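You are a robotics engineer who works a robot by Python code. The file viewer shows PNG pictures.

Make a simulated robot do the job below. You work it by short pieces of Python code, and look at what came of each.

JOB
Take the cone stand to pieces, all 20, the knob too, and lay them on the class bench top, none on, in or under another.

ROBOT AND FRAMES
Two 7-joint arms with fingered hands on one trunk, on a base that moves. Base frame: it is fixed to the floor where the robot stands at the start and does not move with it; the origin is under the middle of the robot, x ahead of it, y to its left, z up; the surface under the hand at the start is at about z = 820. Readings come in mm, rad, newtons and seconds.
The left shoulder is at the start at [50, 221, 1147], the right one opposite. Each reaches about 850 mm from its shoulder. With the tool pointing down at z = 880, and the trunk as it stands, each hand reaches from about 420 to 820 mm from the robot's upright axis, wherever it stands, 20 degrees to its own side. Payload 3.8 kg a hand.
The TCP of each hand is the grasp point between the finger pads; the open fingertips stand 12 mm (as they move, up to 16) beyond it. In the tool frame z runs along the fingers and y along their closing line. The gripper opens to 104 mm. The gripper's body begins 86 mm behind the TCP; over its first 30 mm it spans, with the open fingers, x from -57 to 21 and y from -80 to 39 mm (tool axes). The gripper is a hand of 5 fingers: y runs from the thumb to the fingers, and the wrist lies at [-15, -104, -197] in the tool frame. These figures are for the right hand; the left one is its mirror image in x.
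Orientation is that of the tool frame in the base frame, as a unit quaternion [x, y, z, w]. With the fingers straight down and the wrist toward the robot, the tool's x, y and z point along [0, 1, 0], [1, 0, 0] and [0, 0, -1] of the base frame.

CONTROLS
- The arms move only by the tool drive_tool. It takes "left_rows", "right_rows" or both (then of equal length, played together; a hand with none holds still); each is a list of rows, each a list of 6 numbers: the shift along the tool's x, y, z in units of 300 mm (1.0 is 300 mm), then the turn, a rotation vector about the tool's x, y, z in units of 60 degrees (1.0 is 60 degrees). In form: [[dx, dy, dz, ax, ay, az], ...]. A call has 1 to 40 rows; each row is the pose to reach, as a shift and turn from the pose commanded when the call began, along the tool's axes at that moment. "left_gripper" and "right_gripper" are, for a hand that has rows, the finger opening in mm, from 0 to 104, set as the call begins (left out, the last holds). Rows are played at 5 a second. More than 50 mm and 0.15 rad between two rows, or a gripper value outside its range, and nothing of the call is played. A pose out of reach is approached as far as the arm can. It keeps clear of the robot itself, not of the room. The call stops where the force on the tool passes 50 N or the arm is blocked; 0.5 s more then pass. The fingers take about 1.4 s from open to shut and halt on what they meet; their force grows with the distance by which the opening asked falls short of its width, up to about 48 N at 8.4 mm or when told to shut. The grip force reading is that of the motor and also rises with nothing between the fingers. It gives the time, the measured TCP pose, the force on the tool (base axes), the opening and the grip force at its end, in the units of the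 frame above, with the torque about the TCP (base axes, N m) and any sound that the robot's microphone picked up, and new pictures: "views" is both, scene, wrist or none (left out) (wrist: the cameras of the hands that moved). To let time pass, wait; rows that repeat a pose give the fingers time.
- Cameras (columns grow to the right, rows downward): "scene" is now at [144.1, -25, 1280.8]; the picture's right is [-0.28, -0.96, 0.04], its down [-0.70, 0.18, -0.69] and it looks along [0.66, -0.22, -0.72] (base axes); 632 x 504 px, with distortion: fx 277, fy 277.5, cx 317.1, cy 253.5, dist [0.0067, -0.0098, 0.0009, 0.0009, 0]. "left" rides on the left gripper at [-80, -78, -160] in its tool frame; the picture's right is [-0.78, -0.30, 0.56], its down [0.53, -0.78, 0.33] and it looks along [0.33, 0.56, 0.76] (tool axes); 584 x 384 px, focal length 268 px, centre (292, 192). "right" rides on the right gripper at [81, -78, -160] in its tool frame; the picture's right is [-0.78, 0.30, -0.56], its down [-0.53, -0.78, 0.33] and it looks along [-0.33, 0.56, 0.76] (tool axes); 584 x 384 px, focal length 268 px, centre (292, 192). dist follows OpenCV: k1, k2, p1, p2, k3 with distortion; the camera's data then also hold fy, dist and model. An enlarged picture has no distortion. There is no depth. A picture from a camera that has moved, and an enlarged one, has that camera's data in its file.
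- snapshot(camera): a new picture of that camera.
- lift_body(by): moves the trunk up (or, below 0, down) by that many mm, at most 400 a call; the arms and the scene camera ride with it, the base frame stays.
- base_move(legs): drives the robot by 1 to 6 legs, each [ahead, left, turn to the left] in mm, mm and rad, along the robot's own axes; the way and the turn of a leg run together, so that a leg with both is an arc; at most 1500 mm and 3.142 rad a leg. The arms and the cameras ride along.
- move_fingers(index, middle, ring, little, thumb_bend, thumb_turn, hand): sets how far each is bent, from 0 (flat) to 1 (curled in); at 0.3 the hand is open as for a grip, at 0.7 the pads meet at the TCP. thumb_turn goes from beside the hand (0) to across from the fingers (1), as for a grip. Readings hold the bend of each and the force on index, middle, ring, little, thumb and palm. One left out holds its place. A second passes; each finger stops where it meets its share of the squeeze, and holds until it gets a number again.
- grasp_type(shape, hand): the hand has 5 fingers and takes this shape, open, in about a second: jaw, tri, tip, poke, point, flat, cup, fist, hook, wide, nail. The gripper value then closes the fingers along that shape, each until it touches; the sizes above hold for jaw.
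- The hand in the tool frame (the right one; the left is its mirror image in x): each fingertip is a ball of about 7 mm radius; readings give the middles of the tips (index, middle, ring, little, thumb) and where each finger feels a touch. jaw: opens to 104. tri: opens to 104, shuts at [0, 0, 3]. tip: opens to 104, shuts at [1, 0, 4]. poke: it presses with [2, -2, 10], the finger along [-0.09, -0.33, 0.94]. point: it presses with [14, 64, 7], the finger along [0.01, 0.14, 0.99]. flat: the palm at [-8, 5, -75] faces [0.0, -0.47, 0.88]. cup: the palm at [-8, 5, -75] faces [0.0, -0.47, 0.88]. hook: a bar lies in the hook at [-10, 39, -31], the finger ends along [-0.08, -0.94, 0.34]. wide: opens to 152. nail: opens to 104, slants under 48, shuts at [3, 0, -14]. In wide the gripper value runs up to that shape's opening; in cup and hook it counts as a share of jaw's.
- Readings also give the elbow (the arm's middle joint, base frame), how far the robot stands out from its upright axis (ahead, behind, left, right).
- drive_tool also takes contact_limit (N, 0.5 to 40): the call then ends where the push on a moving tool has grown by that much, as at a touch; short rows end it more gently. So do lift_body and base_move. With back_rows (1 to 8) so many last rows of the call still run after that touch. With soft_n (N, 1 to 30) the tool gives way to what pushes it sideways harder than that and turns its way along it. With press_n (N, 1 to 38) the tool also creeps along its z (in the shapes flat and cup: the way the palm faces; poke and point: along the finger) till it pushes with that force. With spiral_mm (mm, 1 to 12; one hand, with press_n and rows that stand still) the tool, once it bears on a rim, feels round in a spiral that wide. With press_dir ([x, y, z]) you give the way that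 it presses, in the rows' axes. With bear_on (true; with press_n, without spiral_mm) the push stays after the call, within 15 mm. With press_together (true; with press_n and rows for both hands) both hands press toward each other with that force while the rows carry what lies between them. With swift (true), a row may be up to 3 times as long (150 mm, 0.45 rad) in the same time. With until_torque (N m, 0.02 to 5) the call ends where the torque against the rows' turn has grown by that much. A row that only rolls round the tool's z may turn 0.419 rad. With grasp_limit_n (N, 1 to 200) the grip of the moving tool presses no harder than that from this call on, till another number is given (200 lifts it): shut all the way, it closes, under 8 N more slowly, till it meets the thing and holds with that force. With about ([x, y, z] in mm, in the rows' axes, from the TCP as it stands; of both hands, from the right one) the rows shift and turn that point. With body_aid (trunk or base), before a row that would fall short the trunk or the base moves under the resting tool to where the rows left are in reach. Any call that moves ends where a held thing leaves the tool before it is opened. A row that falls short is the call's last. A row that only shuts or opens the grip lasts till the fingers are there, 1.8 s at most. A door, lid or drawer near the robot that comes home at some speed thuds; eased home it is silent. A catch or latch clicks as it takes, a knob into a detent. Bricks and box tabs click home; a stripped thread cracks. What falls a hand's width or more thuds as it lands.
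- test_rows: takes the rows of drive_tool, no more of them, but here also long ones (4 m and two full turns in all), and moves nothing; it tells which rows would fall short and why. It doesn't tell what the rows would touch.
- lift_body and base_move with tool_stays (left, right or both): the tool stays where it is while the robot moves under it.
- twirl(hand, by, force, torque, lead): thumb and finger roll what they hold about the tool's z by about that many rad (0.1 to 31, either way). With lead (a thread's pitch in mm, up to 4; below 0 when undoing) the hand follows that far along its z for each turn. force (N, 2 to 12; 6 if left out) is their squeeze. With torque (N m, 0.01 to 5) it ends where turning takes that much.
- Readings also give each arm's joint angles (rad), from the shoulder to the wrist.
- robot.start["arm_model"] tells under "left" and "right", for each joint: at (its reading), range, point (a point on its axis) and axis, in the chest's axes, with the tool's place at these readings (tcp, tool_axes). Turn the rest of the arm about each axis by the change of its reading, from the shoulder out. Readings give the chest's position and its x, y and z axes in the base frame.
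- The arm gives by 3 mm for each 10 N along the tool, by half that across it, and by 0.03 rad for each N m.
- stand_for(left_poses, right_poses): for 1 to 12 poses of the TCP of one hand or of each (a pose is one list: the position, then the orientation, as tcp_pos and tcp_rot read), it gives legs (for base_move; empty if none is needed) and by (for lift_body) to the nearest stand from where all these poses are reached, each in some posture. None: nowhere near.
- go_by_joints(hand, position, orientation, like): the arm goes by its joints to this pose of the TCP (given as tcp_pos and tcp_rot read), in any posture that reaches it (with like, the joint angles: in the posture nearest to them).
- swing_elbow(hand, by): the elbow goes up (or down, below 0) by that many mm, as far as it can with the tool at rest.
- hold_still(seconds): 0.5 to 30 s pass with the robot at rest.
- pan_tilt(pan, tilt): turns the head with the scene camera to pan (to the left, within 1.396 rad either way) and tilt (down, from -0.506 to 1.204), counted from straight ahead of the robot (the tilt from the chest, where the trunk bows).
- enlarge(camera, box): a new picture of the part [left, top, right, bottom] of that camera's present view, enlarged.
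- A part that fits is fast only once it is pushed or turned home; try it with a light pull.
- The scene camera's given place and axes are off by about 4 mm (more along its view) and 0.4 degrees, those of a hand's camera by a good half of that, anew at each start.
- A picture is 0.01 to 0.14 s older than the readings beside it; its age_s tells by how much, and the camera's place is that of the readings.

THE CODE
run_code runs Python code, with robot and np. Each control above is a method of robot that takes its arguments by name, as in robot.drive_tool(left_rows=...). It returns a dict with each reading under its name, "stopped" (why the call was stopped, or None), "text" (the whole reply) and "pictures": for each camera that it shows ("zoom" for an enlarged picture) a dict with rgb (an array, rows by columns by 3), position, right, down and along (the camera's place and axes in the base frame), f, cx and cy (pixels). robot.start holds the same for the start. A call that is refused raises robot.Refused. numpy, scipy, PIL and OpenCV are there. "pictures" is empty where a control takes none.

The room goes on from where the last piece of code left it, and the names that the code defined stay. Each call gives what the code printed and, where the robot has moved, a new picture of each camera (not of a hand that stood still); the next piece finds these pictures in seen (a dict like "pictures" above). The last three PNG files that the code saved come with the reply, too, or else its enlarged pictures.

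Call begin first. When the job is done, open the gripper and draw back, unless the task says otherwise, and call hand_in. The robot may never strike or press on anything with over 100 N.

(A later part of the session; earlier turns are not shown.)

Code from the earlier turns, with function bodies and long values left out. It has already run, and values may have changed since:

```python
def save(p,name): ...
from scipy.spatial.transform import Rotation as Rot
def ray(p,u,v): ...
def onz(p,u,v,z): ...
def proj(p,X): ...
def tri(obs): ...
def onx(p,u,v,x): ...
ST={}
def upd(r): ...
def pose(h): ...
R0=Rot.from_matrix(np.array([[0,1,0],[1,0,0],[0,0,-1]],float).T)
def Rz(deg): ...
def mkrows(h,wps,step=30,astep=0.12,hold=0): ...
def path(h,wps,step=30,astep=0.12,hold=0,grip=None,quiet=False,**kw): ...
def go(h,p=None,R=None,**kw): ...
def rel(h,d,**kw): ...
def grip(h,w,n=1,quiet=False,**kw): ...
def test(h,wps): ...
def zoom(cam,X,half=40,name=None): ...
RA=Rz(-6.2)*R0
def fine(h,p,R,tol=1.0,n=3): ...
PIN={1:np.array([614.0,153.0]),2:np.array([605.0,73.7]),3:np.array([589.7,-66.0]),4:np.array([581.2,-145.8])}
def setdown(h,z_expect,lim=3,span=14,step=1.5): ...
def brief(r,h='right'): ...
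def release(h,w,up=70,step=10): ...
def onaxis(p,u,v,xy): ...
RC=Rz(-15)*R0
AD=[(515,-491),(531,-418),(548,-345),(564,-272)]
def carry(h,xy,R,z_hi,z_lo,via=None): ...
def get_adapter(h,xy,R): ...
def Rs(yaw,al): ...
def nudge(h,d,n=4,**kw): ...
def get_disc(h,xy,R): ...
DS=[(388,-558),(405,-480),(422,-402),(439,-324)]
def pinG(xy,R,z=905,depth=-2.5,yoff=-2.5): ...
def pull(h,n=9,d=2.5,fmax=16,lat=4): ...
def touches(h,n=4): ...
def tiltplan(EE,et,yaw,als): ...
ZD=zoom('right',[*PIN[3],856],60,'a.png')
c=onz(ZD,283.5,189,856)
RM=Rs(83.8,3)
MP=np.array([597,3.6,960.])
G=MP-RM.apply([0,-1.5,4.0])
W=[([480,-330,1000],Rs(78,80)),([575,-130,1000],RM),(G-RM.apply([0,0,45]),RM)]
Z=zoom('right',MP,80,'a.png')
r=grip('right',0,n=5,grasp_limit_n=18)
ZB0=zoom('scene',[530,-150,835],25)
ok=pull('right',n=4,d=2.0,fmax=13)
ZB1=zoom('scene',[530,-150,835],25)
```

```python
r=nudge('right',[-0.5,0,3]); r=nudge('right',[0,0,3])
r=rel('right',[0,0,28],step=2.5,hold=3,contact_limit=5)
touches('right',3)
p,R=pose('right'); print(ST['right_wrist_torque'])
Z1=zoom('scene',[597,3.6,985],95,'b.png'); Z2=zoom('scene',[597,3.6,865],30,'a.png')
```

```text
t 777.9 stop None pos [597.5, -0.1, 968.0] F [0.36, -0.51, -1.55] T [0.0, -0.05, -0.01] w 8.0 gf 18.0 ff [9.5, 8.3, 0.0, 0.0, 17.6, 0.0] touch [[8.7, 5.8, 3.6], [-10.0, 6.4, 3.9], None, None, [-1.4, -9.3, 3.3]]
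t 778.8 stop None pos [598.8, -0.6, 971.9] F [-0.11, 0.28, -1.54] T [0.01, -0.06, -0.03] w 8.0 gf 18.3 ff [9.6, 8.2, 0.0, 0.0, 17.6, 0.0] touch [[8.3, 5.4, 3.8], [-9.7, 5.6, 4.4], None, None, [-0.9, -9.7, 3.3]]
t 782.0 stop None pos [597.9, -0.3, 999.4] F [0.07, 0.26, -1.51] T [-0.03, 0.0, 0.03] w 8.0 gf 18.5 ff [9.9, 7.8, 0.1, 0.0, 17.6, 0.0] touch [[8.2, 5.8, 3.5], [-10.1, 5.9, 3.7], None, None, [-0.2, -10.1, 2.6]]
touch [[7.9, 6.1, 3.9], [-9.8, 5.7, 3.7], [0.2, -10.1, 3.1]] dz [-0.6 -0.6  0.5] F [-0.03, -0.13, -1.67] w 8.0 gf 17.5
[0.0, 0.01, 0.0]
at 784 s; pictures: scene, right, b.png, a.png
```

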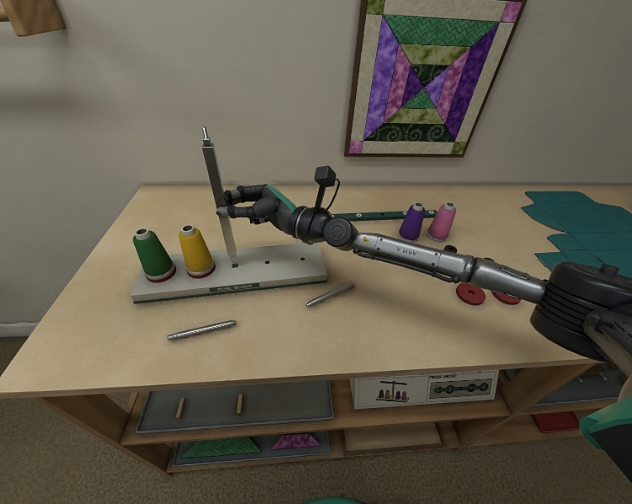

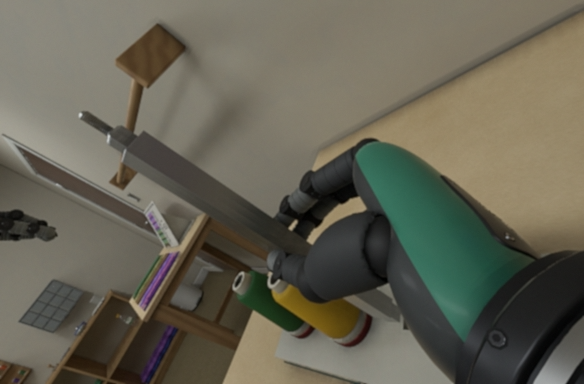

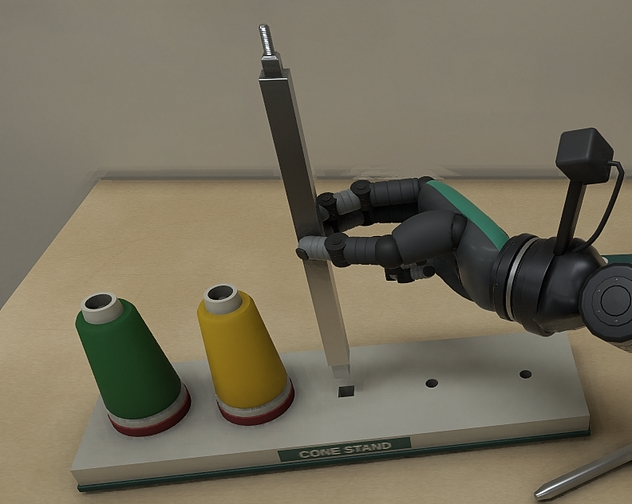

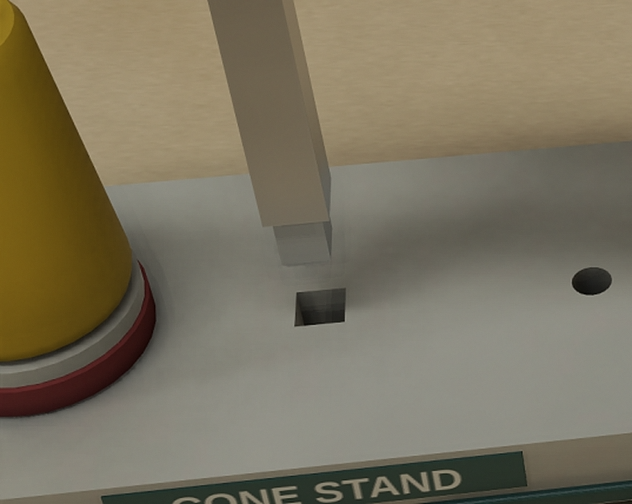

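```python
XY=[735,-62]
W=[([650,-45,1002],RM),([*XY,1000],RM),([*XY,968],RM)]
for al in [18,33,48,63,78,93]:
    th=np.radians(al-3); W.append(([*XY,820+130*np.cos(th)+12*np.sin(th)+18],Rs(83.8,al)))
test('right',W)
r=path('right',W[:3],step=14,hold=1); assert not r['stopped']
r=path('right',W[3:6],step=8,astep=0.05,hold=1); assert not r['stopped']
r=path('right',W[6:],step=8,astep=0.05,hold=1)
print(r['right_elbow'],r['right_joint angles'])
Z1=zoom('scene',[*XY,850],65,'b.png')
```

```text
right hand would fall short: row 7, 8, 9 (row 7: joint 3, 5 at its end (1 is at the shoulder); short by 24.0 mm and 0.279 rad; another posture of the arm reaches the last pose; with body_aid the robot looks for a place from which the rows are in reach)
right fingertips at the last pose, as now bent (base frame): [[746.0, -55.0, 846.0], [744.0, -73.0, 847.0], [728.0, -83.0, 917.0], [726.0, -94.0, 923.0], [721.0, -60.0, 847.0]]
t 787.4 stop None pos [737.4, -61.9, 967.4] F [-0.4, 0.4, -2.0] T [-0.02, 0.01, 0.01] w 8.0 gf 18.0 ff [10.1, 7.8, 0.0, 0.1, 17.8, 0.1] touch [[7.3, 6.3, 3.3], [-9.6, 6.0, 3.8], None, None, [-0.1, -10.2, 3.1]]
t 791.5 stop None pos [733.4, -61.8, 938.2] F [-0.9, -0.8, -2.0] T [-0.01, -0.01, -0.04] w 8.1 gf 18.1 ff [10.0, 7.7, 0.0, 0.0, 17.8, 0.0] touch [[8.6, 6.3, 4.0], [-9.7, 6.2, 3.7], None, None, [0.0, -9.7, 2.7]]
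t 791.8 stop None pos [733.3, -61.6, 938.4] F [-0.6, 0.0, -1.7] T [-0.03, 0.03, 0.01] w 8.1 gf 18.7 ff [10.1, 7.8, 0.0, 0.1, 17.8, 0.0] touch [[7.6, 6.2, 4.1], [-9.9, 6.4, 3.6], None, None, [-0.4, -9.3, 3.5]]
    ['right hand out of reach, approached as far as the arm can: row 1 (row 1: joint 3, 5 at its end (1 is at the shoulder); short by 3.0 mm and 0.052 rad)']
[326.2, -281.0, 1215.3] [2.018, 0.258, -2.58, 1.012, -2.798, -0.246, -0.229]
at 792 s; pictures: scene, right, b.png
```

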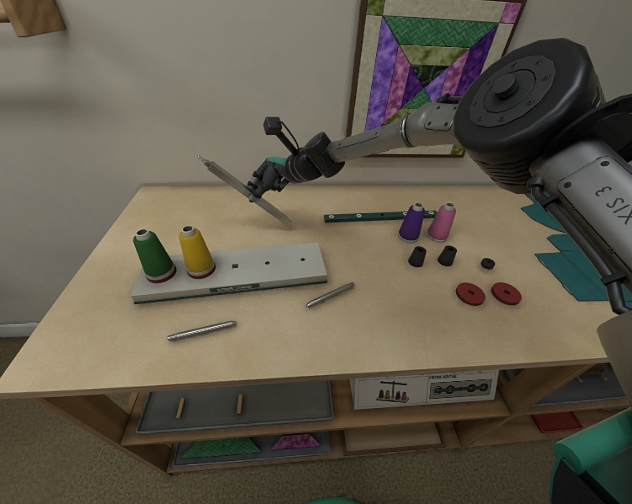

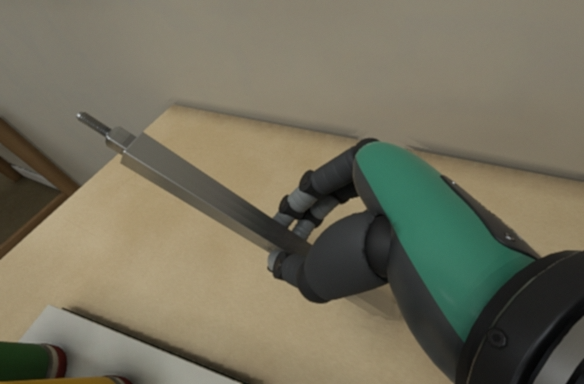

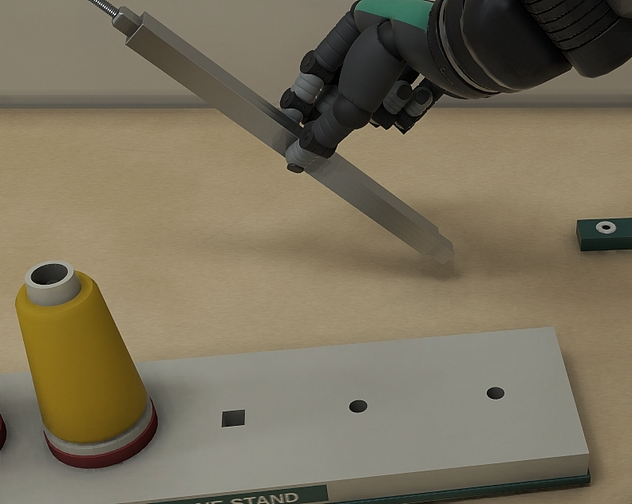

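```python
AM=robot.start['arm_model']
def fk(h,q):
    m=AM[h]; Rm=np.eye(3); t=np.zeros(3); pts=[]; axs=[]
    for i in range(7):
        a=np.array(m['axis'][i],float); a/=np.linalg.norm(a); pt=np.array(m['point'][i],float)
        pts.append(Rm@pt+t); axs.append(Rm@a)
        Ri=Rot.from_rotvec(a*(q[i]-m['at'][i])).as_matrix()
        t=Rm@(pt-Ri@pt)+t; Rm=Rm@Ri
    P=Rm@np.array(m['tcp'])+t; A=Rm@np.array(m['tool_axes']).T
    C=np.array(ST['chest axes']).T; c=np.array(ST['chest position'])
    return C@P+c, Rot.from_matrix(C@A), [C@x+c for x in pts],[C@x for x in axs]
def jac(h,q):
    P,R,pts,axs=fk(h,q); return P,R,np.array([np.r_[np.cross(a,P-x)/300,a] for a,x in zip(axs,pts)]).T,pts
def ik(h,q,P,R,n=30):
    q=np.array(q,float)
    for i in range(n):
        p,r,J,_=jac(h,q); e=np.r_[(P-p)/300,(R*r.inv()).as_rotvec()]
        if np.linalg.norm(e)<1e-5: break
        d=J.T@np.linalg.solve(J@J.T+1e-5*np.eye(6),e); q+=d*min(1,0.3/np.abs(d).max())
    return q,np.linalg.norm(e)
def selfmotion(h,q,sgn,n=40,ds=0.15):
    P,R,J,pts=jac(h,q); out=[]; prev=None
    for i in range(n):
        _,_,J,pts=jac(h,q); v=np.linalg.svd(J)[2][-1]
        if prev is None: v=v*np.sign(v[2])*sgn
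        elif v@prev<0: v=-v
        prev=v; out.append((q.copy(),pts[3])); q,_=ik(h,q+v*ds,P,R)
    return out
q=np.array(ST['right_joint angles']); print(fk('right',q)[0],pose('right')[0])
np.set_printoptions(precision=2)
for qq,el in selfmotion('right',q,1,n=36)[::2]: print(qq,el.round())
```

```text
[734.2 -60.6 938.8] [733.3 -61.6 938.4]
[ 2.02  0.26 -2.58  1.01 -2.8  -0.25 -0.23] [ 329. -278. 1215.]
[ 1.99  0.29 -2.5   1.01 -3.03 -0.24 -0.07] [ 328. -287. 1208.]
[ 1.96  0.33 -2.42  1.01 -3.27 -0.24  0.1 ] [ 328. -294. 1201.]
[ 1.93  0.36 -2.33  1.01 -3.5  -0.25  0.26] [ 327. -302. 1193.]
[ 1.89  0.39 -2.24  1.01 -3.73 -0.27  0.41] [ 326. -309. 1184.]
[ 1.84  0.42 -2.12  1.01 -3.96 -0.3   0.55] [ 325. -316. 1172.]
[ 1.78  0.45 -1.98  1.01 -4.19 -0.35  0.66] [ 323. -323. 1158.]
[ 1.69  0.48 -1.81  1.01 -4.39 -0.41  0.74] [ 321. -328. 1140.]
[ 1.59  0.49 -1.62  1.01 -4.58 -0.49  0.78] [ 318. -331. 1119.]
[ 1.49  0.49 -1.41  1.01 -4.75 -0.57  0.79] [ 315. -330. 1097.]
[ 1.38  0.46 -1.2   1.01 -4.91 -0.66  0.77] [ 311. -324. 1074.]
[ 1.28  0.41 -0.98  1.01 -5.06 -0.75  0.73] [ 308. -314. 1052.]
[ 1.19  0.35 -0.77  1.01 -5.2  -0.83  0.68] [ 304. -299. 1031.]
[ 1.12  0.26 -0.56  1.01 -5.35 -0.92  0.61] [ 301. -279. 1014.]
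[ 1.07  0.16 -0.36  1.01 -5.5  -0.99  0.52] [ 298. -254. 1001.]
[ 1.04  0.05 -0.16  1.01 -5.66 -1.06  0.43] [ 296. -227.  993.]
[ 1.03 -0.07  0.03  1.01 -5.81 -1.12  0.33] [ 294. -199.  992.]
[ 1.05 -0.19  0.23  1.01 -5.97 -1.16  0.23] [ 294. -172.  997.]
at 792 s; pictures: none, as the robot has not moved
```

```python
p,R=pose('right')
for d in ([0,0,60],[0,0,100],[-30,0,90],[0,-30,90],[-40,-40,90]):
    print(d,robot.test_rows(right_rows=mkrows('right',[(p+d,None)],step=30))['text'].split('\n')[0][:160])
print('back',robot.test_rows(right_rows=mkrows('right',[([735,-62,1000],Rs(83.8,35))],step=30))['text'].split('\n')[0][:160])
qa,_=ik('right',q,p+[0,0,90],R); print(qa)
for al in (50,65,80,93):
    qb,e=ik('right',[1.5,0.45,-1.3,1.0,-1.8,0.7,-2.3],np.array([735,-62,1020.]),Rs(83.8,al)); print(al,qb,e)
    ext=[]
    for s in np.linspace(0,1,11):
        P_,R_,pts,_=fk('right',qa+(qb-qa)*s); ext.append(np.r_[P_,P_+R_.apply([-130,0,11]),P_+R_.apply([140,0,-3])])
    print(np.array(ext).round()[::2])
```

```text
[0, 0, 60] right hand would fall short: row 2 (row 2: joint 3, 5 at its end (1 is at the shoulder); short by 22.0 mm and 0.035 rad; another posture of the arm reaches the 
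[0, 0, 100] right hand would fall short: row 2, 3, 4 (row 2: joint 3, 5 at its end (1 is at the shoulder); short by 15.0 mm and 0.035 rad; another posture of the arm reache
[-30, 0, 90] right hand would fall short: row 3, 4 (row 3: joint 3, 5 at its end (1 is at the shoulder); short by 26.0 mm and 0.035 rad; another posture of the arm reaches t
[0, -30, 90] right hand would fall short: row 3, 4 (row 3: joint 3, 5 at its end (1 is at the shoulder); short by 26.0 mm and 0.035 rad; another posture of the arm reaches t
[-40, -40, 90] right hand would fall short: row 2, 3, 4 (row 2: joint 3, 5 at its end (1 is at the shoulder); short by 11.0 mm and 0.035 rad; another posture of the arm reache
back every row is in reach
[ 2.23  0.21 -2.71  1.06 -2.78 -0.35 -0.08]
50 [ 1.57  0.47 -1.26  1.03 -1.73  0.81 -2.29] 3.043441633353553e-08
[[ 733.  -62. 1028.  726. -150.  933.  742.   39. 1125.]
 [ 753.   -6. 1048.  768.  -84.  945.  739.   85. 1153.]
 [ 772.    5. 1060.  788.  -73.  957.  758.   95. 1166.]
 [ 780.  -12. 1053.  783.  -96.  952.  781.   83. 1155.]
 [ 768.  -38. 1033.  757. -127.  938.  782.   63. 1129.]
 [ 735.  -62. 1020.  725. -154.  928.  746.   43. 1112.]]
65 [ 1.68  0.37 -1.36  0.95 -1.85  0.97 -2.28] 9.90173886344642e-06
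[[ 733.  -62. 1028.  726. -150.  933.  742.   39. 1125.]
 [ 763.  -11. 1059.  780.  -95.  961.  746.   86. 1159.]
 [ 786.   -4. 1078.  805.  -93.  985.  770.   98. 1173.]
 [ 795.  -23. 1071.  797. -121.  986.  796.   88. 1157.]
 [ 778.  -46. 1045.  764. -153.  971.  795.   72. 1117.]
 [ 735.  -62. 1020.  723. -175.  955.  749.   63. 1082.]]
80 [ 1.76  0.23 -1.46  0.81 -1.93  1.11 -2.33] 2.8391832792686695e-07
[[ 733.  -62. 1028.  726. -150.  933.  742.   39. 1125.]
 [ 773.  -13. 1072.  794. -102.  980.  752.   90. 1166.]
 [ 801.   -7. 1100.  823. -107. 1018.  782.  105. 1182.]
 [ 810.  -29. 1094.  811. -140. 1026.  813.   94. 1161.]
 [ 788.  -52. 1059.  770. -172. 1010.  811.   78. 1105.]
 [ 735.  -62. 1020.  721. -187.  987.  750.   75. 1047.]]
93 [ 1.81  0.06 -1.54  0.62 -1.99  1.21 -2.42] 4.3752380399356284e-08
[[ 733.  -62. 1028.  726. -150.  933.  742.   39. 1125.]
 [ 782.  -11. 1086.  808. -105.  999.  757.   96. 1172.]
 [ 815.   -6. 1123.  840. -114. 1054.  793.  115. 1191.]
 [ 824.  -30. 1119.  824. -150. 1069.  830.  102. 1167.]
 [ 798.  -56. 1076.  776. -181. 1050.  826.   80. 1096.]
 [ 735.  -62. 1020.  721. -192. 1016.  750.   77. 1016.]]
at 792 s; pictures: scene
```

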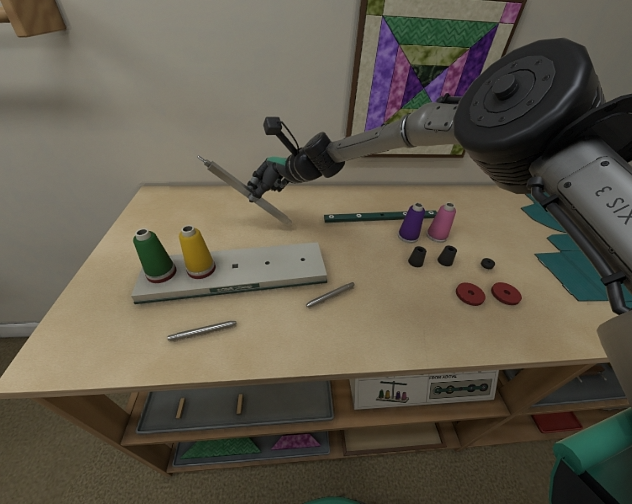

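```python
r=go('right',[735,-62,990],Rs(83.8,38),step=8,astep=0.04,hold=1); print(r['right_joint angles'])
qa=np.array(r['right_joint angles'])
Pt=np.array([735,-62,985.]); Rt=Rs(83.8,50)
qb,e=ik('right',[1.5,0.45,-1.3,1.0,-1.8,0.7,-2.3],Pt,Rt); print(qb,e)
ext=[]
for s in np.linspace(0,1,11):
    P_,R_,pts,_=fk('right',qa+(qb-qa)*s); ext.append(np.r_[P_,P_+R_.apply([-130,0,11]),P_+R_.apply([140,0,-3])])
ext=np.array(ext); print(ext.round()[::2])
assert ext[:,5].min()>870
r=upd(robot.go_by_joints(hand='right',position=[float(x) for x in Pt],orientation=[float(x) for x in Rt.as_quat()],like=[float(x) for x in qb])); brief(r); print(r['right_joint angles'],r['right_elbow'])
W=[]
for al in [63,78,93]:
    th=np.radians(al-3); W.append(([*XY,820+130*np.cos(th)+12*np.sin(th)+18],Rs(83.8,al)))
test('right',W+[([*XY,831],None)])
```

```text
t 793.6 stop None pos [735.0, -63.1, 990.0] F [-0.2, 0.4, -2.1] T [0.02, -0.01, 0.01] w 8.1 gf 18.0 ff [10.0, 7.8, 0.1, 0.0, 17.8, 0.1] touch [[8.3, 6.7, 3.0], [-10.3, 6.7, 3.9], None, None, [0.3, -10.8, 3.4]]
[2.042, 0.333, -2.515, 1.021, -2.646, -0.326, -0.318]
[ 1.51  0.46 -1.27  1.02 -1.74  0.74 -2.31] 4.376778290775961e-06
[[ 735.  -64.  989.  727. -135.  880.  745.   19. 1102.]
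 [ 760.  -34. 1009.  767. -102.  898.  754.   46. 1124.]
 [ 777.  -31. 1017.  784. -104.  909.  773.   54. 1128.]
 [ 781.  -41. 1009.  777. -121.  906.  788.   51. 1114.]
 [ 766.  -53.  994.  753. -140.  898.  782.   47. 1091.]
 [ 735.  -62.  985.  725. -154.  893.  746.   43. 1077.]]
Traceback (most recent call last):
  File "code76", line 10, in <module>
    r=upd(robot.go_by_joints(hand='right',position=[float(x) for x in Pt],orientation=[float(x) for x in Rt.as_quat()],like=[float(x) for x in qb])); brief(r); print(r['right_joint angles'],r['right_elbow'])
          ~~~~~~~~~~~~~~~~~~^^^^^^^^^^^^^^^^^^^^^^^^^^^^^^^^^^^^^^^^^^^^^^^^^^^^^^^^^^^^^^^^^^^^^^^^^^^^^^^^^^^^^^^^^^^^^^^^^^^^^^^^^^^^^^^^^^^^^^^
Refused: it found no way there; nothing moved
at 794 s; pictures: scene, right
```

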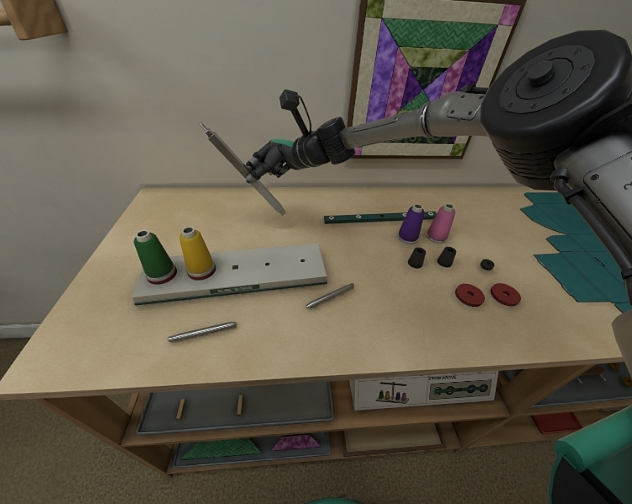

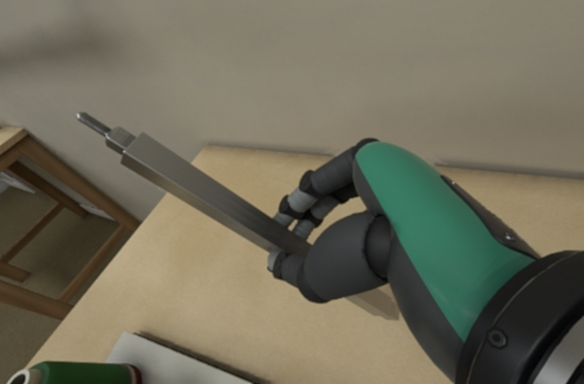

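```python
def ikpos(h,q,P,free=(0,1,3)):
    q=np.array(q,float)
    for i in range(40):
        p_,r_,J,_=jac(h,q); e=(P-p_)/300
        if np.linalg.norm(e)<1e-5: break
        Jf=J[:3][:,list(free)]; d=np.linalg.lstsq(Jf,e,rcond=None)[0]; q[list(free)]+=d*min(1,0.2/np.abs(d).max())
    return q
def desc(R):
    z=R.apply([0,0,1]); x=R.apply([1,0,0]); y=R.apply([0,1,0])
    return 'x',x.round(2),'y',y.round(2),'z',z.round(2)
qa=np.array(ST['right_joint angles']); P0=pose('right')[0]
Wp=[]
for s in np.linspace(0,1,9)[1:]:
    qq=qa.copy(); qq[5]=qa[5]+s*(0.45-qa[5]); qq=ikpos('right',qq,P0+[0,0,0]); P_,R_,pts,_=fk('right',qq)
    Wp.append((P0,R_)); print(qq,desc(R_),(P_+R_.apply([-130,0,11])).round(),(P_+R_.apply([140,0,0])).round(),pts[5].round())
W=[([*XY,960],Rs(75,70)),([*XY,900],Rs(83.8,93)),([*XY,831],None)]
r=robot.test_rows(right_rows=mkrows('right',Wp+W,step=30,astep=0.12)); print(r['text'].split('\n')[0])
```

```text
[ 2.07  0.34 -2.52  1.09 -2.65 -0.23 -0.32] ('x', array([0.08, 0.62, 0.78]), 'y', array([ 0.99, -0.15,  0.01]), 'z', array([ 0.13,  0.77, -0.63])) [ 725. -136.  882.] [ 747.   24. 1099.] [ 606. -208. 1101.]
[ 2.1   0.35 -2.52  1.15 -2.65 -0.13 -0.32] ('x', array([0.1 , 0.64, 0.76]), 'y', array([ 0.98, -0.2 ,  0.04]), 'z', array([ 0.17,  0.74, -0.65])) [ 724. -138.  884.] [ 749.   26. 1097.] [ 597. -199. 1102.]
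[ 2.12  0.35 -2.52  1.21 -2.65 -0.03 -0.32] ('x', array([0.11, 0.66, 0.75]), 'y', array([ 0.97, -0.24,  0.06]), 'z', array([ 0.22,  0.72, -0.66])) [ 723. -140.  886.] [ 751.   29. 1095.] [ 588. -189. 1102.]
[ 2.14  0.34 -2.52  1.26 -2.65  0.06 -0.32] ('x', array([0.13, 0.67, 0.73]), 'y', array([ 0.95, -0.28,  0.1 ]), 'z', array([ 0.27,  0.68, -0.68])) [ 721. -143.  888.] [ 753.   31. 1092.] [ 580. -178. 1103.]
[ 2.16  0.33 -2.52  1.3  -2.65  0.16 -0.32] ('x', array([0.14, 0.69, 0.71]), 'y', array([ 0.94, -0.32,  0.13]), 'z', array([ 0.32,  0.65, -0.69])) [ 720. -146.  890.] [ 755.   34. 1089.] [ 572. -167. 1102.]
[ 2.17  0.32 -2.52  1.34 -2.65  0.26 -0.32] ('x', array([0.15, 0.71, 0.69]), 'y', array([ 0.92, -0.36,  0.17]), 'z', array([ 0.37,  0.6 , -0.71])) [ 719. -149.  893.] [ 756.   36. 1086.] [ 564. -155. 1101.]
[ 2.18  0.3  -2.52  1.37 -2.65  0.35 -0.32] ('x', array([0.16, 0.73, 0.67]), 'y', array([ 0.89, -0.39,  0.21]), 'z', array([ 0.42,  0.56, -0.72])) [ 718. -152.  896.] [ 758.   39. 1083.] [ 557. -143. 1099.]
[ 2.18  0.28 -2.52  1.39 -2.65  0.45 -0.32] ('x', array([0.17, 0.75, 0.64]), 'y', array([ 0.87, -0.42,  0.26]), 'z', array([ 0.47,  0.51, -0.72])) [ 718. -155.  899.] [ 759.   41. 1080.] [ 550. -131. 1096.]
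every row is in reach
at 794 s; pictures: scene
```

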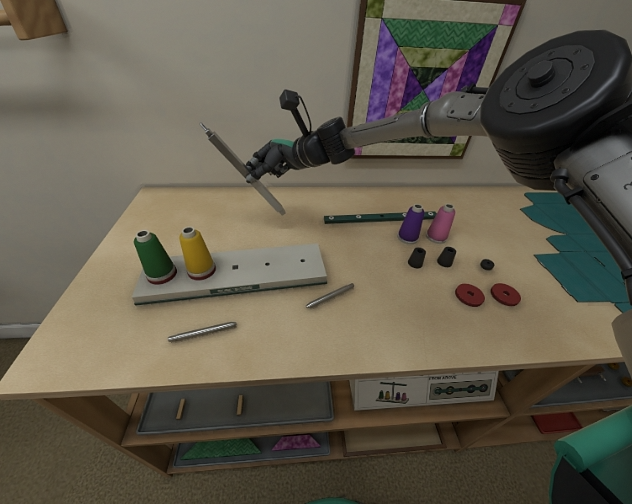

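```python
r=path('right',Wp,step=8,astep=0.045,hold=1); print(r['right_joint angles'],r['right_elbow'])
W=[([*XY,945],Rs(75,70)),([*XY,870],Rs(83.8,93))]
rr=robot.test_rows(right_rows=mkrows('right',W+[([*XY,831],None)],step=8,astep=0.05)); print(rr['text'].split('\n')[0])
```

```text
t 797.5 stop None pos [734.6, -62.9, 990.0] F [0.9, 0.5, -1.7] T [0.0, 0.01, -0.01] w 8.1 gf 17.6 ff [9.9, 7.7, 0.0, 0.0, 18.0, 0.0] touch [[7.5, 5.8, 3.8], [-10.7, 6.2, 3.6], None, None, [-0.2, -9.6, 3.6]]
[1.991, 0.468, -2.154, 1.403, -2.588, 0.579, -0.728] [314.5, -326.2, 1209.2]
every row is in reach
at 797 s; pictures: scene, right
```

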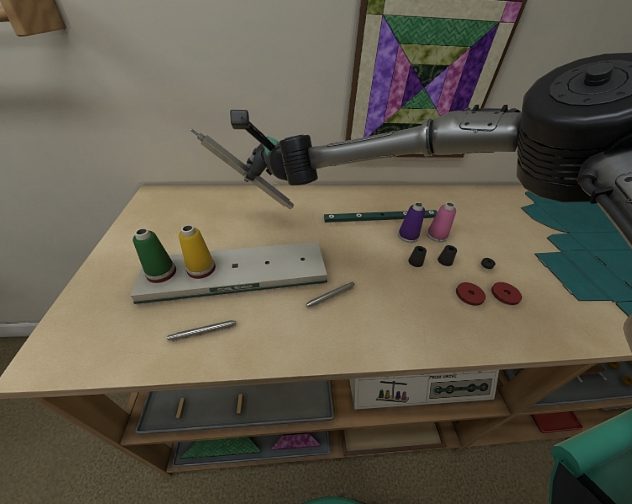

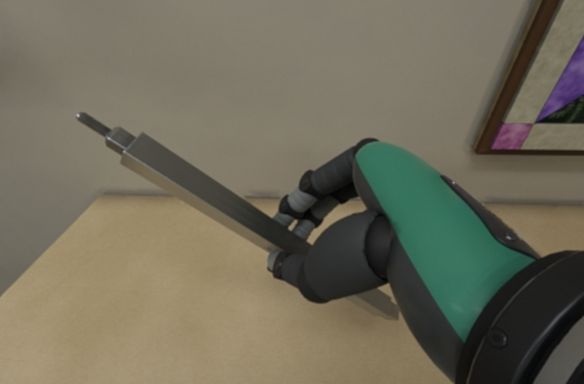

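```python
r=path('right',W,step=8,astep=0.05,hold=1); print(r['right_joint angles'],r['right_elbow'])
assert not r['stopped'] and 'out of reach' not in r['text']
Z1=zoom('scene',[*XY,850],65,'b.png')
```

```text
t 802.1 stop None pos [735.6, -61.5, 870.8] F [0.3, -0.2, -2.9] T [0.0, 0.0, -0.01] w 7.9 gf 17.9 ff [9.7, 7.7, 0.1, 0.0, 17.3, 0.0] touch [[8.2, 5.1, 4.1], [-9.3, 6.1, 4.5], None, None, [-0.2, -9.8, 3.4]]
[1.738, -0.014, -2.124, 0.572, -1.609, 0.855, -2.279] [338.7, -190.5, 1144.0]
at 802 s; pictures: scene, right, b.png
```

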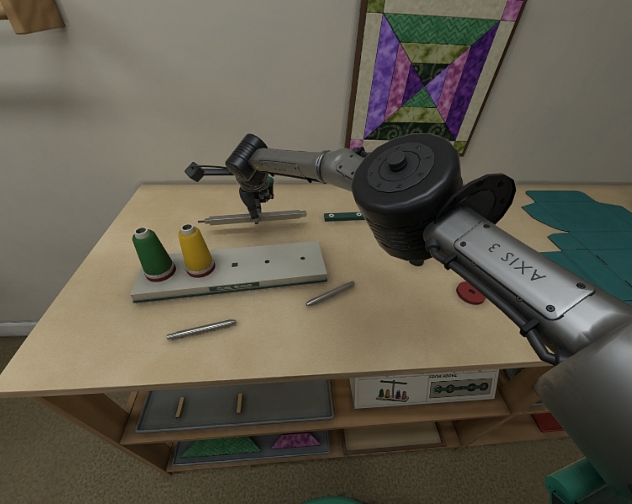

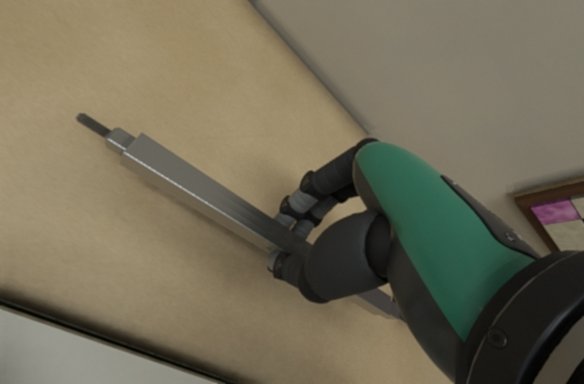

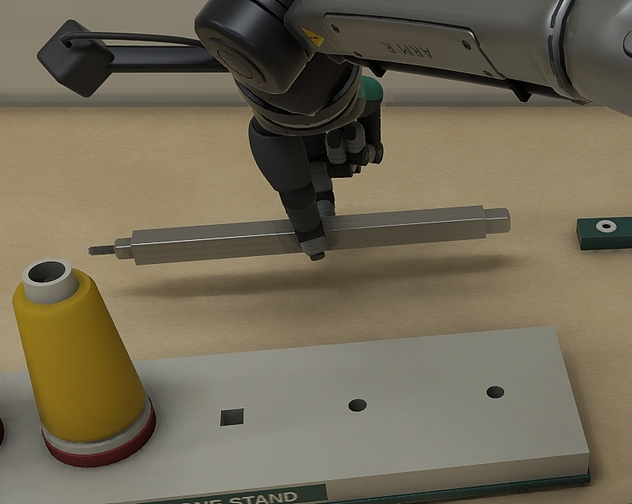

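```python
r=setdown('right',833,lim=4); assert r['stopped']
Z1=zoom('scene',[*XY,830],60,'a.png')
r=grip('right',0,n=2,grasp_limit_n=4,quiet=True)
r=grip('right',34,n=3)
r=rel('right',[-5,0,70],step=8)
Z1=zoom('scene',[*XY,830],60,'b.png')
print(r['right_joint angles'])
```

```text
t 805.6 stop contact pos [734.6, -60.9, 832.1] F [0.7, 0.4, -1.1] T [0.02, -0.01, 0.01] w 7.9 gf 16.8 ff [10.8, 7.7, 0.1, 0.0, 17.7, 0.1] touch [[7.8, 5.6, 4.4], [-8.8, 6.8, 4.6], None, None, [0.0, -9.9, 3.6]]
t 808.6 stop None pos [735.0, -61.6, 833.0] F [0.26, 0.03, 0.66] T [0.02, -0.06, 0.0] w 34.5 gf 0.0 ff [0.8, 0.1, 0.0, 0.1, 0.1, 0.1] touch [[12.6, 26.0, 11.7], None, None, None, None]
t 810.9 stop None pos [730.6, -61.1, 902.2] F [-0.7, -0.3, 0.0] T [0.02, 0.01, 0.01] w 34.1 gf 0.1 ff [0.0, 0.0, 0.0, 0.0, 0.0, 0.1] touch None
[1.719, 0.079, -1.824, 0.688, -1.89, 0.991, -2.265]
at 811 s; pictures: scene, right, a.png, b.png
```

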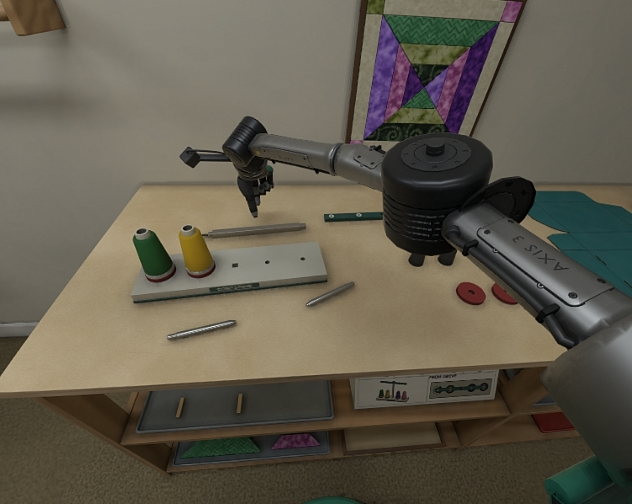

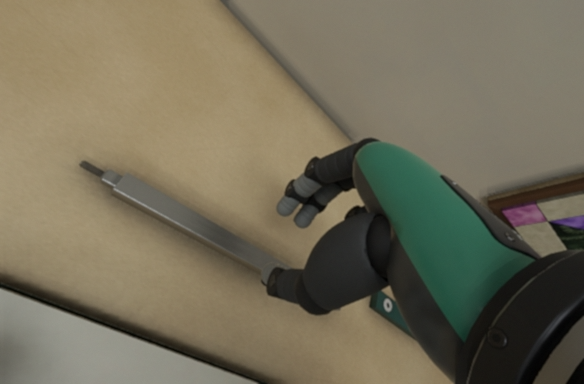

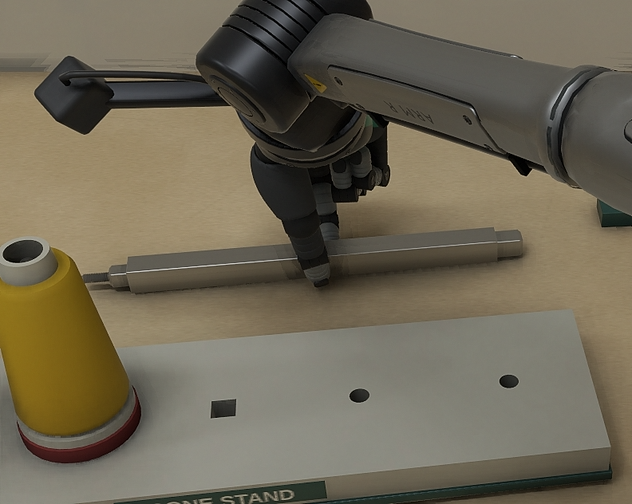

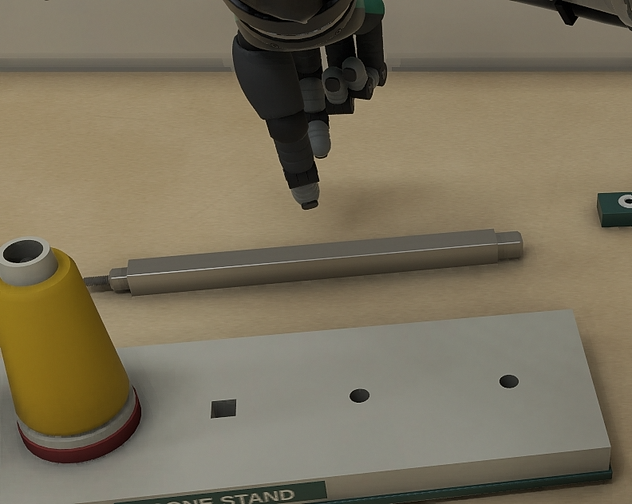

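```python
r=go('left',[520,400,1170],R0,quiet=True)
W=[([660,-50,1010],RA),([*PIN[2],1010],RA)]
test('right',W+[([*PIN[2],924],RA),([*PIN[2],1050],RA),([*PIN[1],1050],RA),([*PIN[1],859],RA)])
r=path('right',W,step=24,hold=1,grip=72); print(r['right_joint angles'])
fine('right',[*PIN[2],1010],RA,tol=1.5)
Y=zoom('right',[609,113,950],65,'a.png'); print(proj(Y,[*PIN[2],956]),proj(Y,[*PIN[2],950.5]),proj(Y,[*PIN[1],956]),proj(Y,[*PIN[1],950.5]))
```

```text
every row is in reach
right fingertips at the last pose, as now bent (base frame): [[639.0, 158.0, 855.0], [637.0, 141.0, 855.0], [604.0, 128.0, 915.0], [602.0, 117.0, 921.0], [589.0, 155.0, 856.0]]
t 815.1 stop None pos [605.2, 73.6, 1010.5] F [1.2, 0.0, 0.4] T [0.0, 0.0, 0.01] w 72.5 gf 0.1 ff [0.1, 0.1, 0.0, 0.1, 0.1, 0.1] touch None
[1.969, 0.08, -1.756, 1.236, -1.897, 1.318, -1.801]
fine [ 605.2   73.6 1010.5] 0.005
[419.1  251.47] [410.97 254.41] [165.17 110.67] [161.09 116.79]
at 815 s; pictures: scene, right, left, a.png
```

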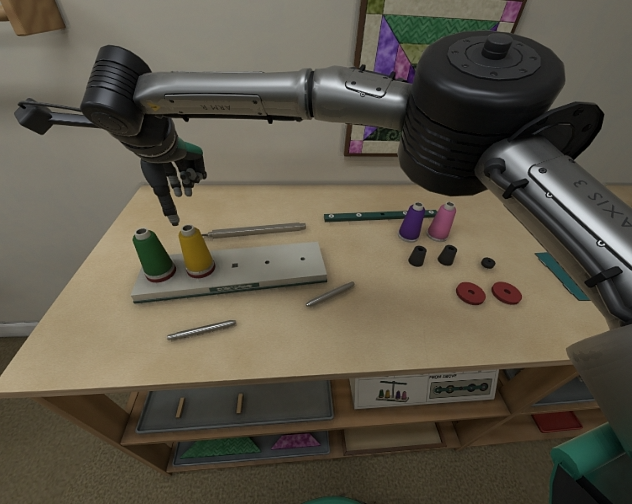

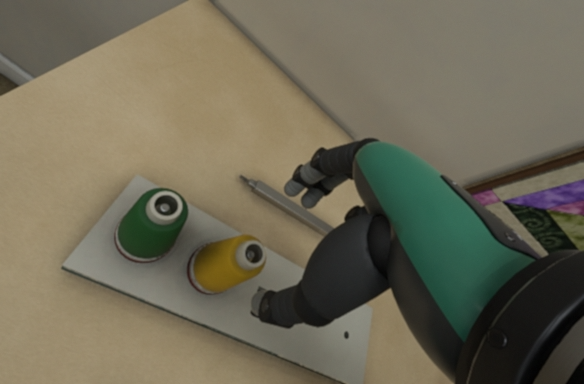

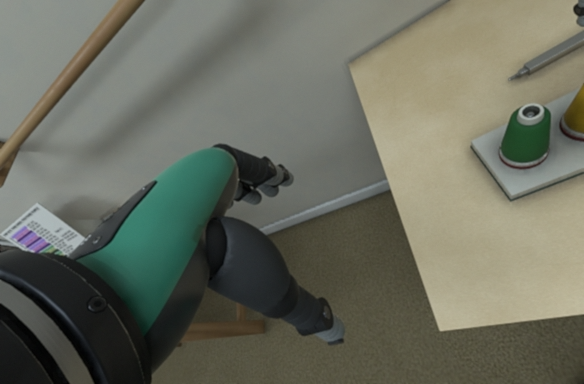

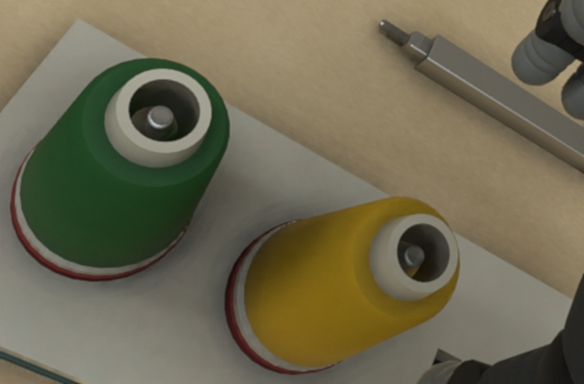

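```python
r=upd(robot.swing_elbow(hand='right',by=-80)); print(r['right_joint angles'],r['right_elbow'],r['stopped'])
def get_cone(k):
    xy=PIN[k]+[0.7,0]
    r=go('right',[*xy,924],RA,step=10,hold=1,contact_limit=5); assert not r['stopped']
    fine('right',[*xy,924],RA,tol=1.3)
    r=grip('right',0,n=5,grasp_limit_n=10)
    r=go('right',[*xy,966],RA,step=4,hold=2,contact_limit=6); assert not r['stopped']
    return r
get_cone(2)
zoom('scene',[*PIN[2],900],55,'a.png')
```

```text
[1.667, 0.07, -1.342, 1.23, -2.295, 1.546, -1.937] [337.7, -211.0, 1147.0] None
t 820.1 stop None pos [605.0, 73.4, 925.0] F [-0.3, 0.2, -0.6] T [-0.01, 0.02, 0.01] w 72.5 gf 0.1 ff [0.0, 0.0, 0.0, 0.0, 0.0, 0.1] touch None
fine [605.   73.4 925. ] 0.007
t 822.9 stop None pos [604.7, 73.3, 924.9] F [0.21, -0.08, 0.0] T [-0.01, 0.0, 0.0] w 35.4 gf 10.3 ff [5.1, 5.5, 0.0, 0.1, 10.6, 0.1] touch [[7.5, 18.8, 3.9], [-7.1, 17.4, 4.7], None, None, [0.9, -23.7, 4.0]]
t 825.7 stop None pos [605.7, 73.3, 965.8] F [0.49, 0.17, -0.57] T [-0.03, -0.02, 0.01] w 35.4 gf 9.7 ff [5.1, 5.6, 0.0, 0.0, 10.5, 0.0] touch [[8.6, 19.3, 4.3], [-7.7, 17.2, 4.6], None, None, [1.1, -23.7, 3.8]]
at 826 s; pictures: scene, right, a.png
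```

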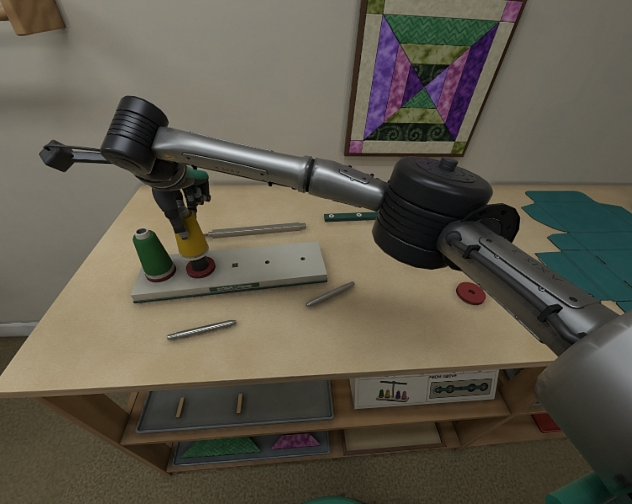

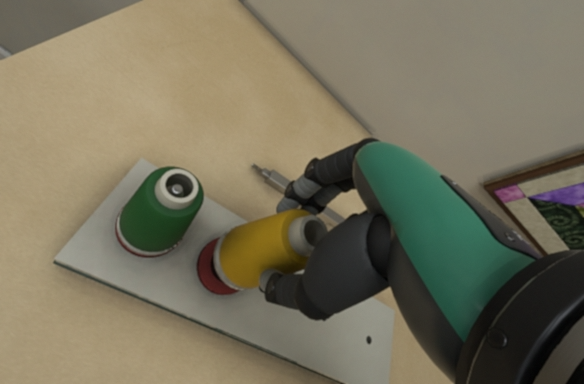

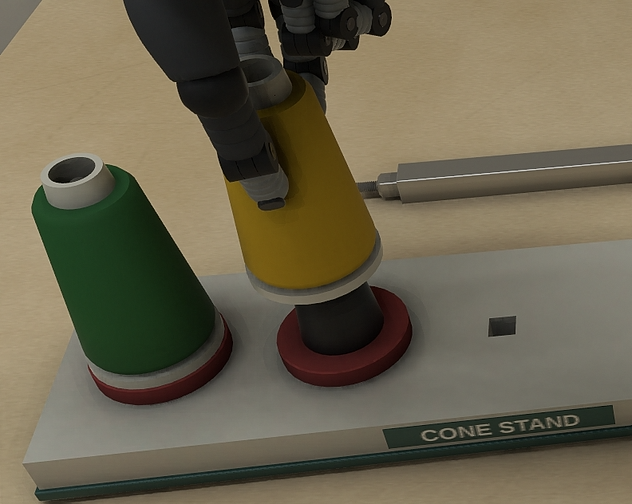

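```python
def spath(h,W,step=24,astep=0.1,hold=1,**kw):
    t=robot.test_rows(**{h+'_rows':mkrows(h,W,step=step,astep=astep)})['text'].split('\n')[0]
    assert 'every row is in reach' in t,t
    r=path(h,W,step=step,astep=astep,hold=hold,**kw)
    assert not r['stopped'] and 'out of reach' not in r['text']
    return r
def put_cone(k,xy):
    r=go('right',[*(PIN[k]+[0.7,0]),1052],RA,step=6,hold=1,contact_limit=6); assert not r['stopped']
    RC=Rz(-14)*R0
    spath('right',[([600,-20,1050],RA),([*xy,1010],RC)],step=22)
    spath('right',[([*xy,912],RC)],step=14)
    r=setdown('right',888); assert r['stopped']
    release('right',70,up=90)
put_cone(2,(644,-368))
spath('right',[([600,-100,1010],RA),([*PIN[2],995],RA)],step=30,grip=56)
fine('right',[*PIN[2],990],RA,tol=1.5)
get_adapter('right',PIN[2],RA)
Z=zoom('right',[*PIN[2],935],70,'c.png'); print(proj(Z,[*PIN[2],950.5]))
```

```text
t 829.7 stop None pos [604.3, 73.1, 1051.0] F [0.1, 0.1, -0.6] T [0.02, 0.03, -0.02] w 35.7 gf 10.0 ff [4.7, 4.8, 0.0, 0.0, 9.9, 0.0] touch [[8.9, 18.4, 4.4], [-7.7, 17.6, 5.3], None, None, [1.8, -22.9, 4.2]]
t 834.7 stop None pos [644.0, -367.7, 1010.5] F [-0.7, 0.8, -0.8] T [-0.02, 0.0, -0.01] w 34.6 gf 10.4 ff [5.0, 5.0, 0.1, 0.1, 9.8, 0.0] touch [[7.7, 18.5, 5.2], [-7.8, 17.9, 5.4], None, None, [0.4, -24.7, 3.9]]
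t 836.6 stop None pos [644.9, -370.0, 912.1] F [1.0, -0.1, -1.7] T [-0.01, 0.04, 0.02] w 34.6 gf 10.5 ff [4.9, 5.0, 0.0, 0.0, 9.6, 0.0] touch [[7.7, 19.0, 5.0], [-7.9, 17.0, 4.5], None, None, [0.3, -22.8, 4.4]]
t 840.0 stop contact pos [643.4, -368.0, 885.9] F [0.3, 1.0, -0.6] T [0.01, 0.0, -0.01] w 34.8 gf 10.0 ff [4.8, 5.1, 0.0, 0.0, 9.6, 0.0] touch [[8.1, 18.1, 4.9], [-7.5, 17.7, 4.6], None, None, [-0.3, -23.9, 2.6]]
t 847.9 stop None pos [609.1, 74.1, 993.8] F [0.4, -0.8, -0.1] T [0.01, -0.02, 0.0] w 56.3 gf 0.1 ff [0.0, 0.0, 0.1, 0.0, 0.1, 0.0] touch None
fine [604.5  73.4 990.5] 0.005
t 853.1 stop None pos [605.0, 74.4, 888.1] F [0.5, 0.2, -0.1] T [-0.03, -0.02, 0.01] w 56.3 gf 0.0 ff [0.1, 0.0, 0.0, 0.0, 0.0, 0.0] touch None
fine [605.8  73.8 889.5] 0.004
t 857.9 stop None pos [605.8, 73.9, 889.6] F [-0.14, -0.05, 0.1] T [-0.03, 0.01, 0.0] w 24.2 gf 7.8 ff [3.4, 3.8, 0.0, 0.0, 7.4, 0.0] touch [[6.1, 12.8, 3.8], [-7.8, 13.4, 4.3], None, None, [-0.3, -16.4, 2.9]]
t 860.7 stop None pos [605.7, 74.1, 930.2] F [0.64, 0.93, -0.83] T [0.0, -0.03, -0.02] w 22.6 gf 8.0 ff [3.4, 4.3, 0.0, 0.0, 7.5, 0.0] touch [[6.0, 12.2, 3.7], [-7.9, 12.9, 5.1], None, None, [-2.1, -16.0, 4.3]]
[330.88 182.83]
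at 861 s; pictures: scene, right, c.png
```

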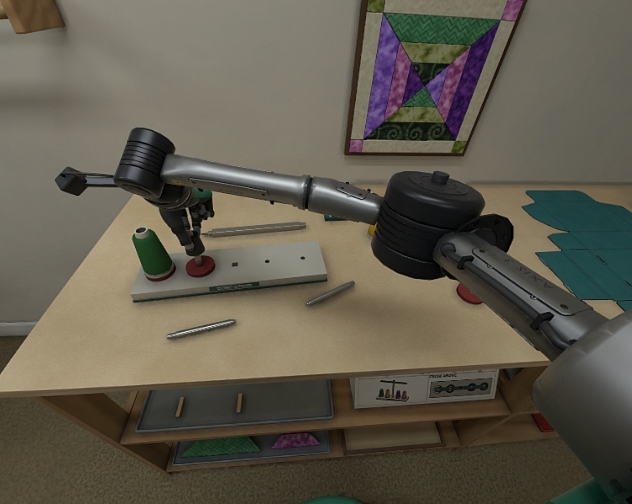

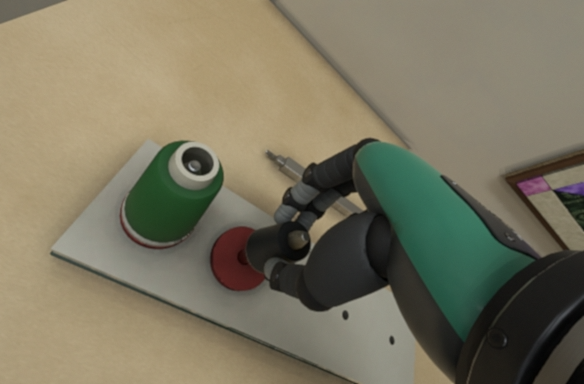

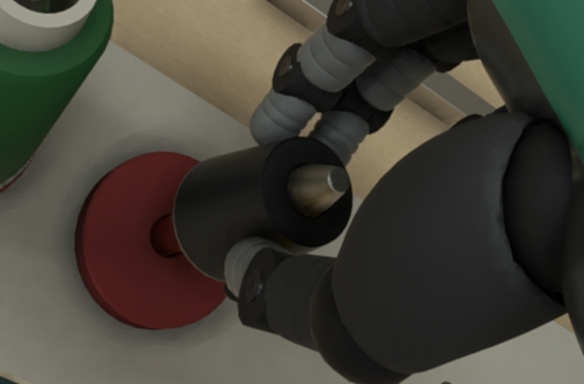

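```python
def put_adapter(k,xy):
    q=PIN[k]+[0.5,0.5]
    r=go('right',[*q,965],RA,step=4,hold=2,contact_limit=4); assert not r['stopped']
    r=go('right',[*q,1008],RA,step=5,hold=2,contact_limit=4); assert not r['stopped']
    Z=zoom('scene',[*PIN[k],930],50,'a.png')
    RC=Rz(-14)*R0
    spath('right',[([590,-20,1005],RA),([*xy,950],RC),([*xy,875],RC)],step=22)
    r=setdown('right',853); assert r['stopped']
    release('right',50,up=110)
put_adapter(2,AD[2])
spath('right',[([580,-100,1010],RA),([*PIN[1],1010],RA)],step=30,grip=72)
fine('right',[*PIN[1],1010],RA,tol=1.5)
get_cone(1)
zoom('scene',[*PIN[1],900],55,'b.png')
```

```text
t 863.1 stop None pos [603.9, 73.3, 965.1] F [0.04, 0.45, -0.33] T [0.0, -0.02, -0.01] w 23.7 gf 7.7 ff [3.4, 4.6, 0.0, 0.0, 7.4, 0.0] touch [[6.0, 12.7, 3.8], [-7.7, 12.4, 4.3], None, None, [-1.9, -15.4, 3.7]]
t 865.5 stop None pos [606.4, 75.7, 1008.3] F [0.0, -0.2, 0.07] T [-0.02, 0.0, -0.02] w 23.7 gf 8.4 ff [3.1, 4.8, 0.1, 0.0, 7.5, 0.0] touch [[5.8, 11.9, 4.3], [-7.8, 13.2, 4.9], None, None, [-2.6, -15.5, 3.4]]
t 871.1 stop None pos [544.2, -346.0, 872.9] F [-0.5, 0.3, -0.5] T [-0.02, 0.01, -0.01] w 23.8 gf 8.0 ff [3.1, 5.2, 0.1, 0.1, 7.4, 0.0] touch [[5.4, 12.4, 3.8], [-7.5, 13.7, 4.6], None, None, [-2.2, -16.3, 2.9]]
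t 874.5 stop contact pos [545.6, -345.9, 851.5] F [0.0, -0.4, 2.0] T [0.0, 0.0, -0.04] w 24.1 gf 8.3 ff [3.4, 5.3, 0.0, 0.0, 7.6, 0.0] touch [[4.9, 11.3, 4.1], [-7.8, 13.1, 4.1], None, None, [-2.3, -15.7, 3.4]]
t 883.1 stop None pos [614.8, 152.3, 1009.8] F [0.8, -1.1, 0.0] T [0.01, 0.01, -0.02] w 71.7 gf 0.0 ff [0.0, 0.1, 0.1, 0.0, 0.0, 0.0] touch None
fine [ 614.8  152.3 1009.8] 0.007
t 887.2 stop None pos [614.8, 154.7, 925.3] F [-0.1, -0.1, 0.8] T [0.01, -0.02, -0.02] w 71.7 gf 0.0 ff [0.1, 0.0, 0.1, 0.1, 0.0, 0.0] touch None
fine [613.3 154.1 923.4] 0.006
t 892.0 stop None pos [613.3, 154.0, 923.6] F [0.16, -0.02, 0.25] T [0.03, 0.02, 0.01] w 36.1 gf 10.5 ff [4.1, 4.9, 0.1, 0.0, 9.0, 0.1] touch [[6.8, 19.1, 5.1], [-8.1, 19.1, 4.3], None, None, [-1.2, -23.7, 4.5]]
t 894.8 stop None pos [615.5, 152.3, 966.1] F [0.13, -0.27, -0.83] T [-0.03, -0.02, 0.02] w 35.7 gf 10.3 ff [4.1, 5.1, 0.1, 0.1, 9.0, 0.0] touch [[7.2, 19.5, 5.3], [-8.0, 19.8, 2.8], None, None, [-1.0, -22.7, 4.5]]
at 895 s; pictures: scene, right, a.png, b.png
```

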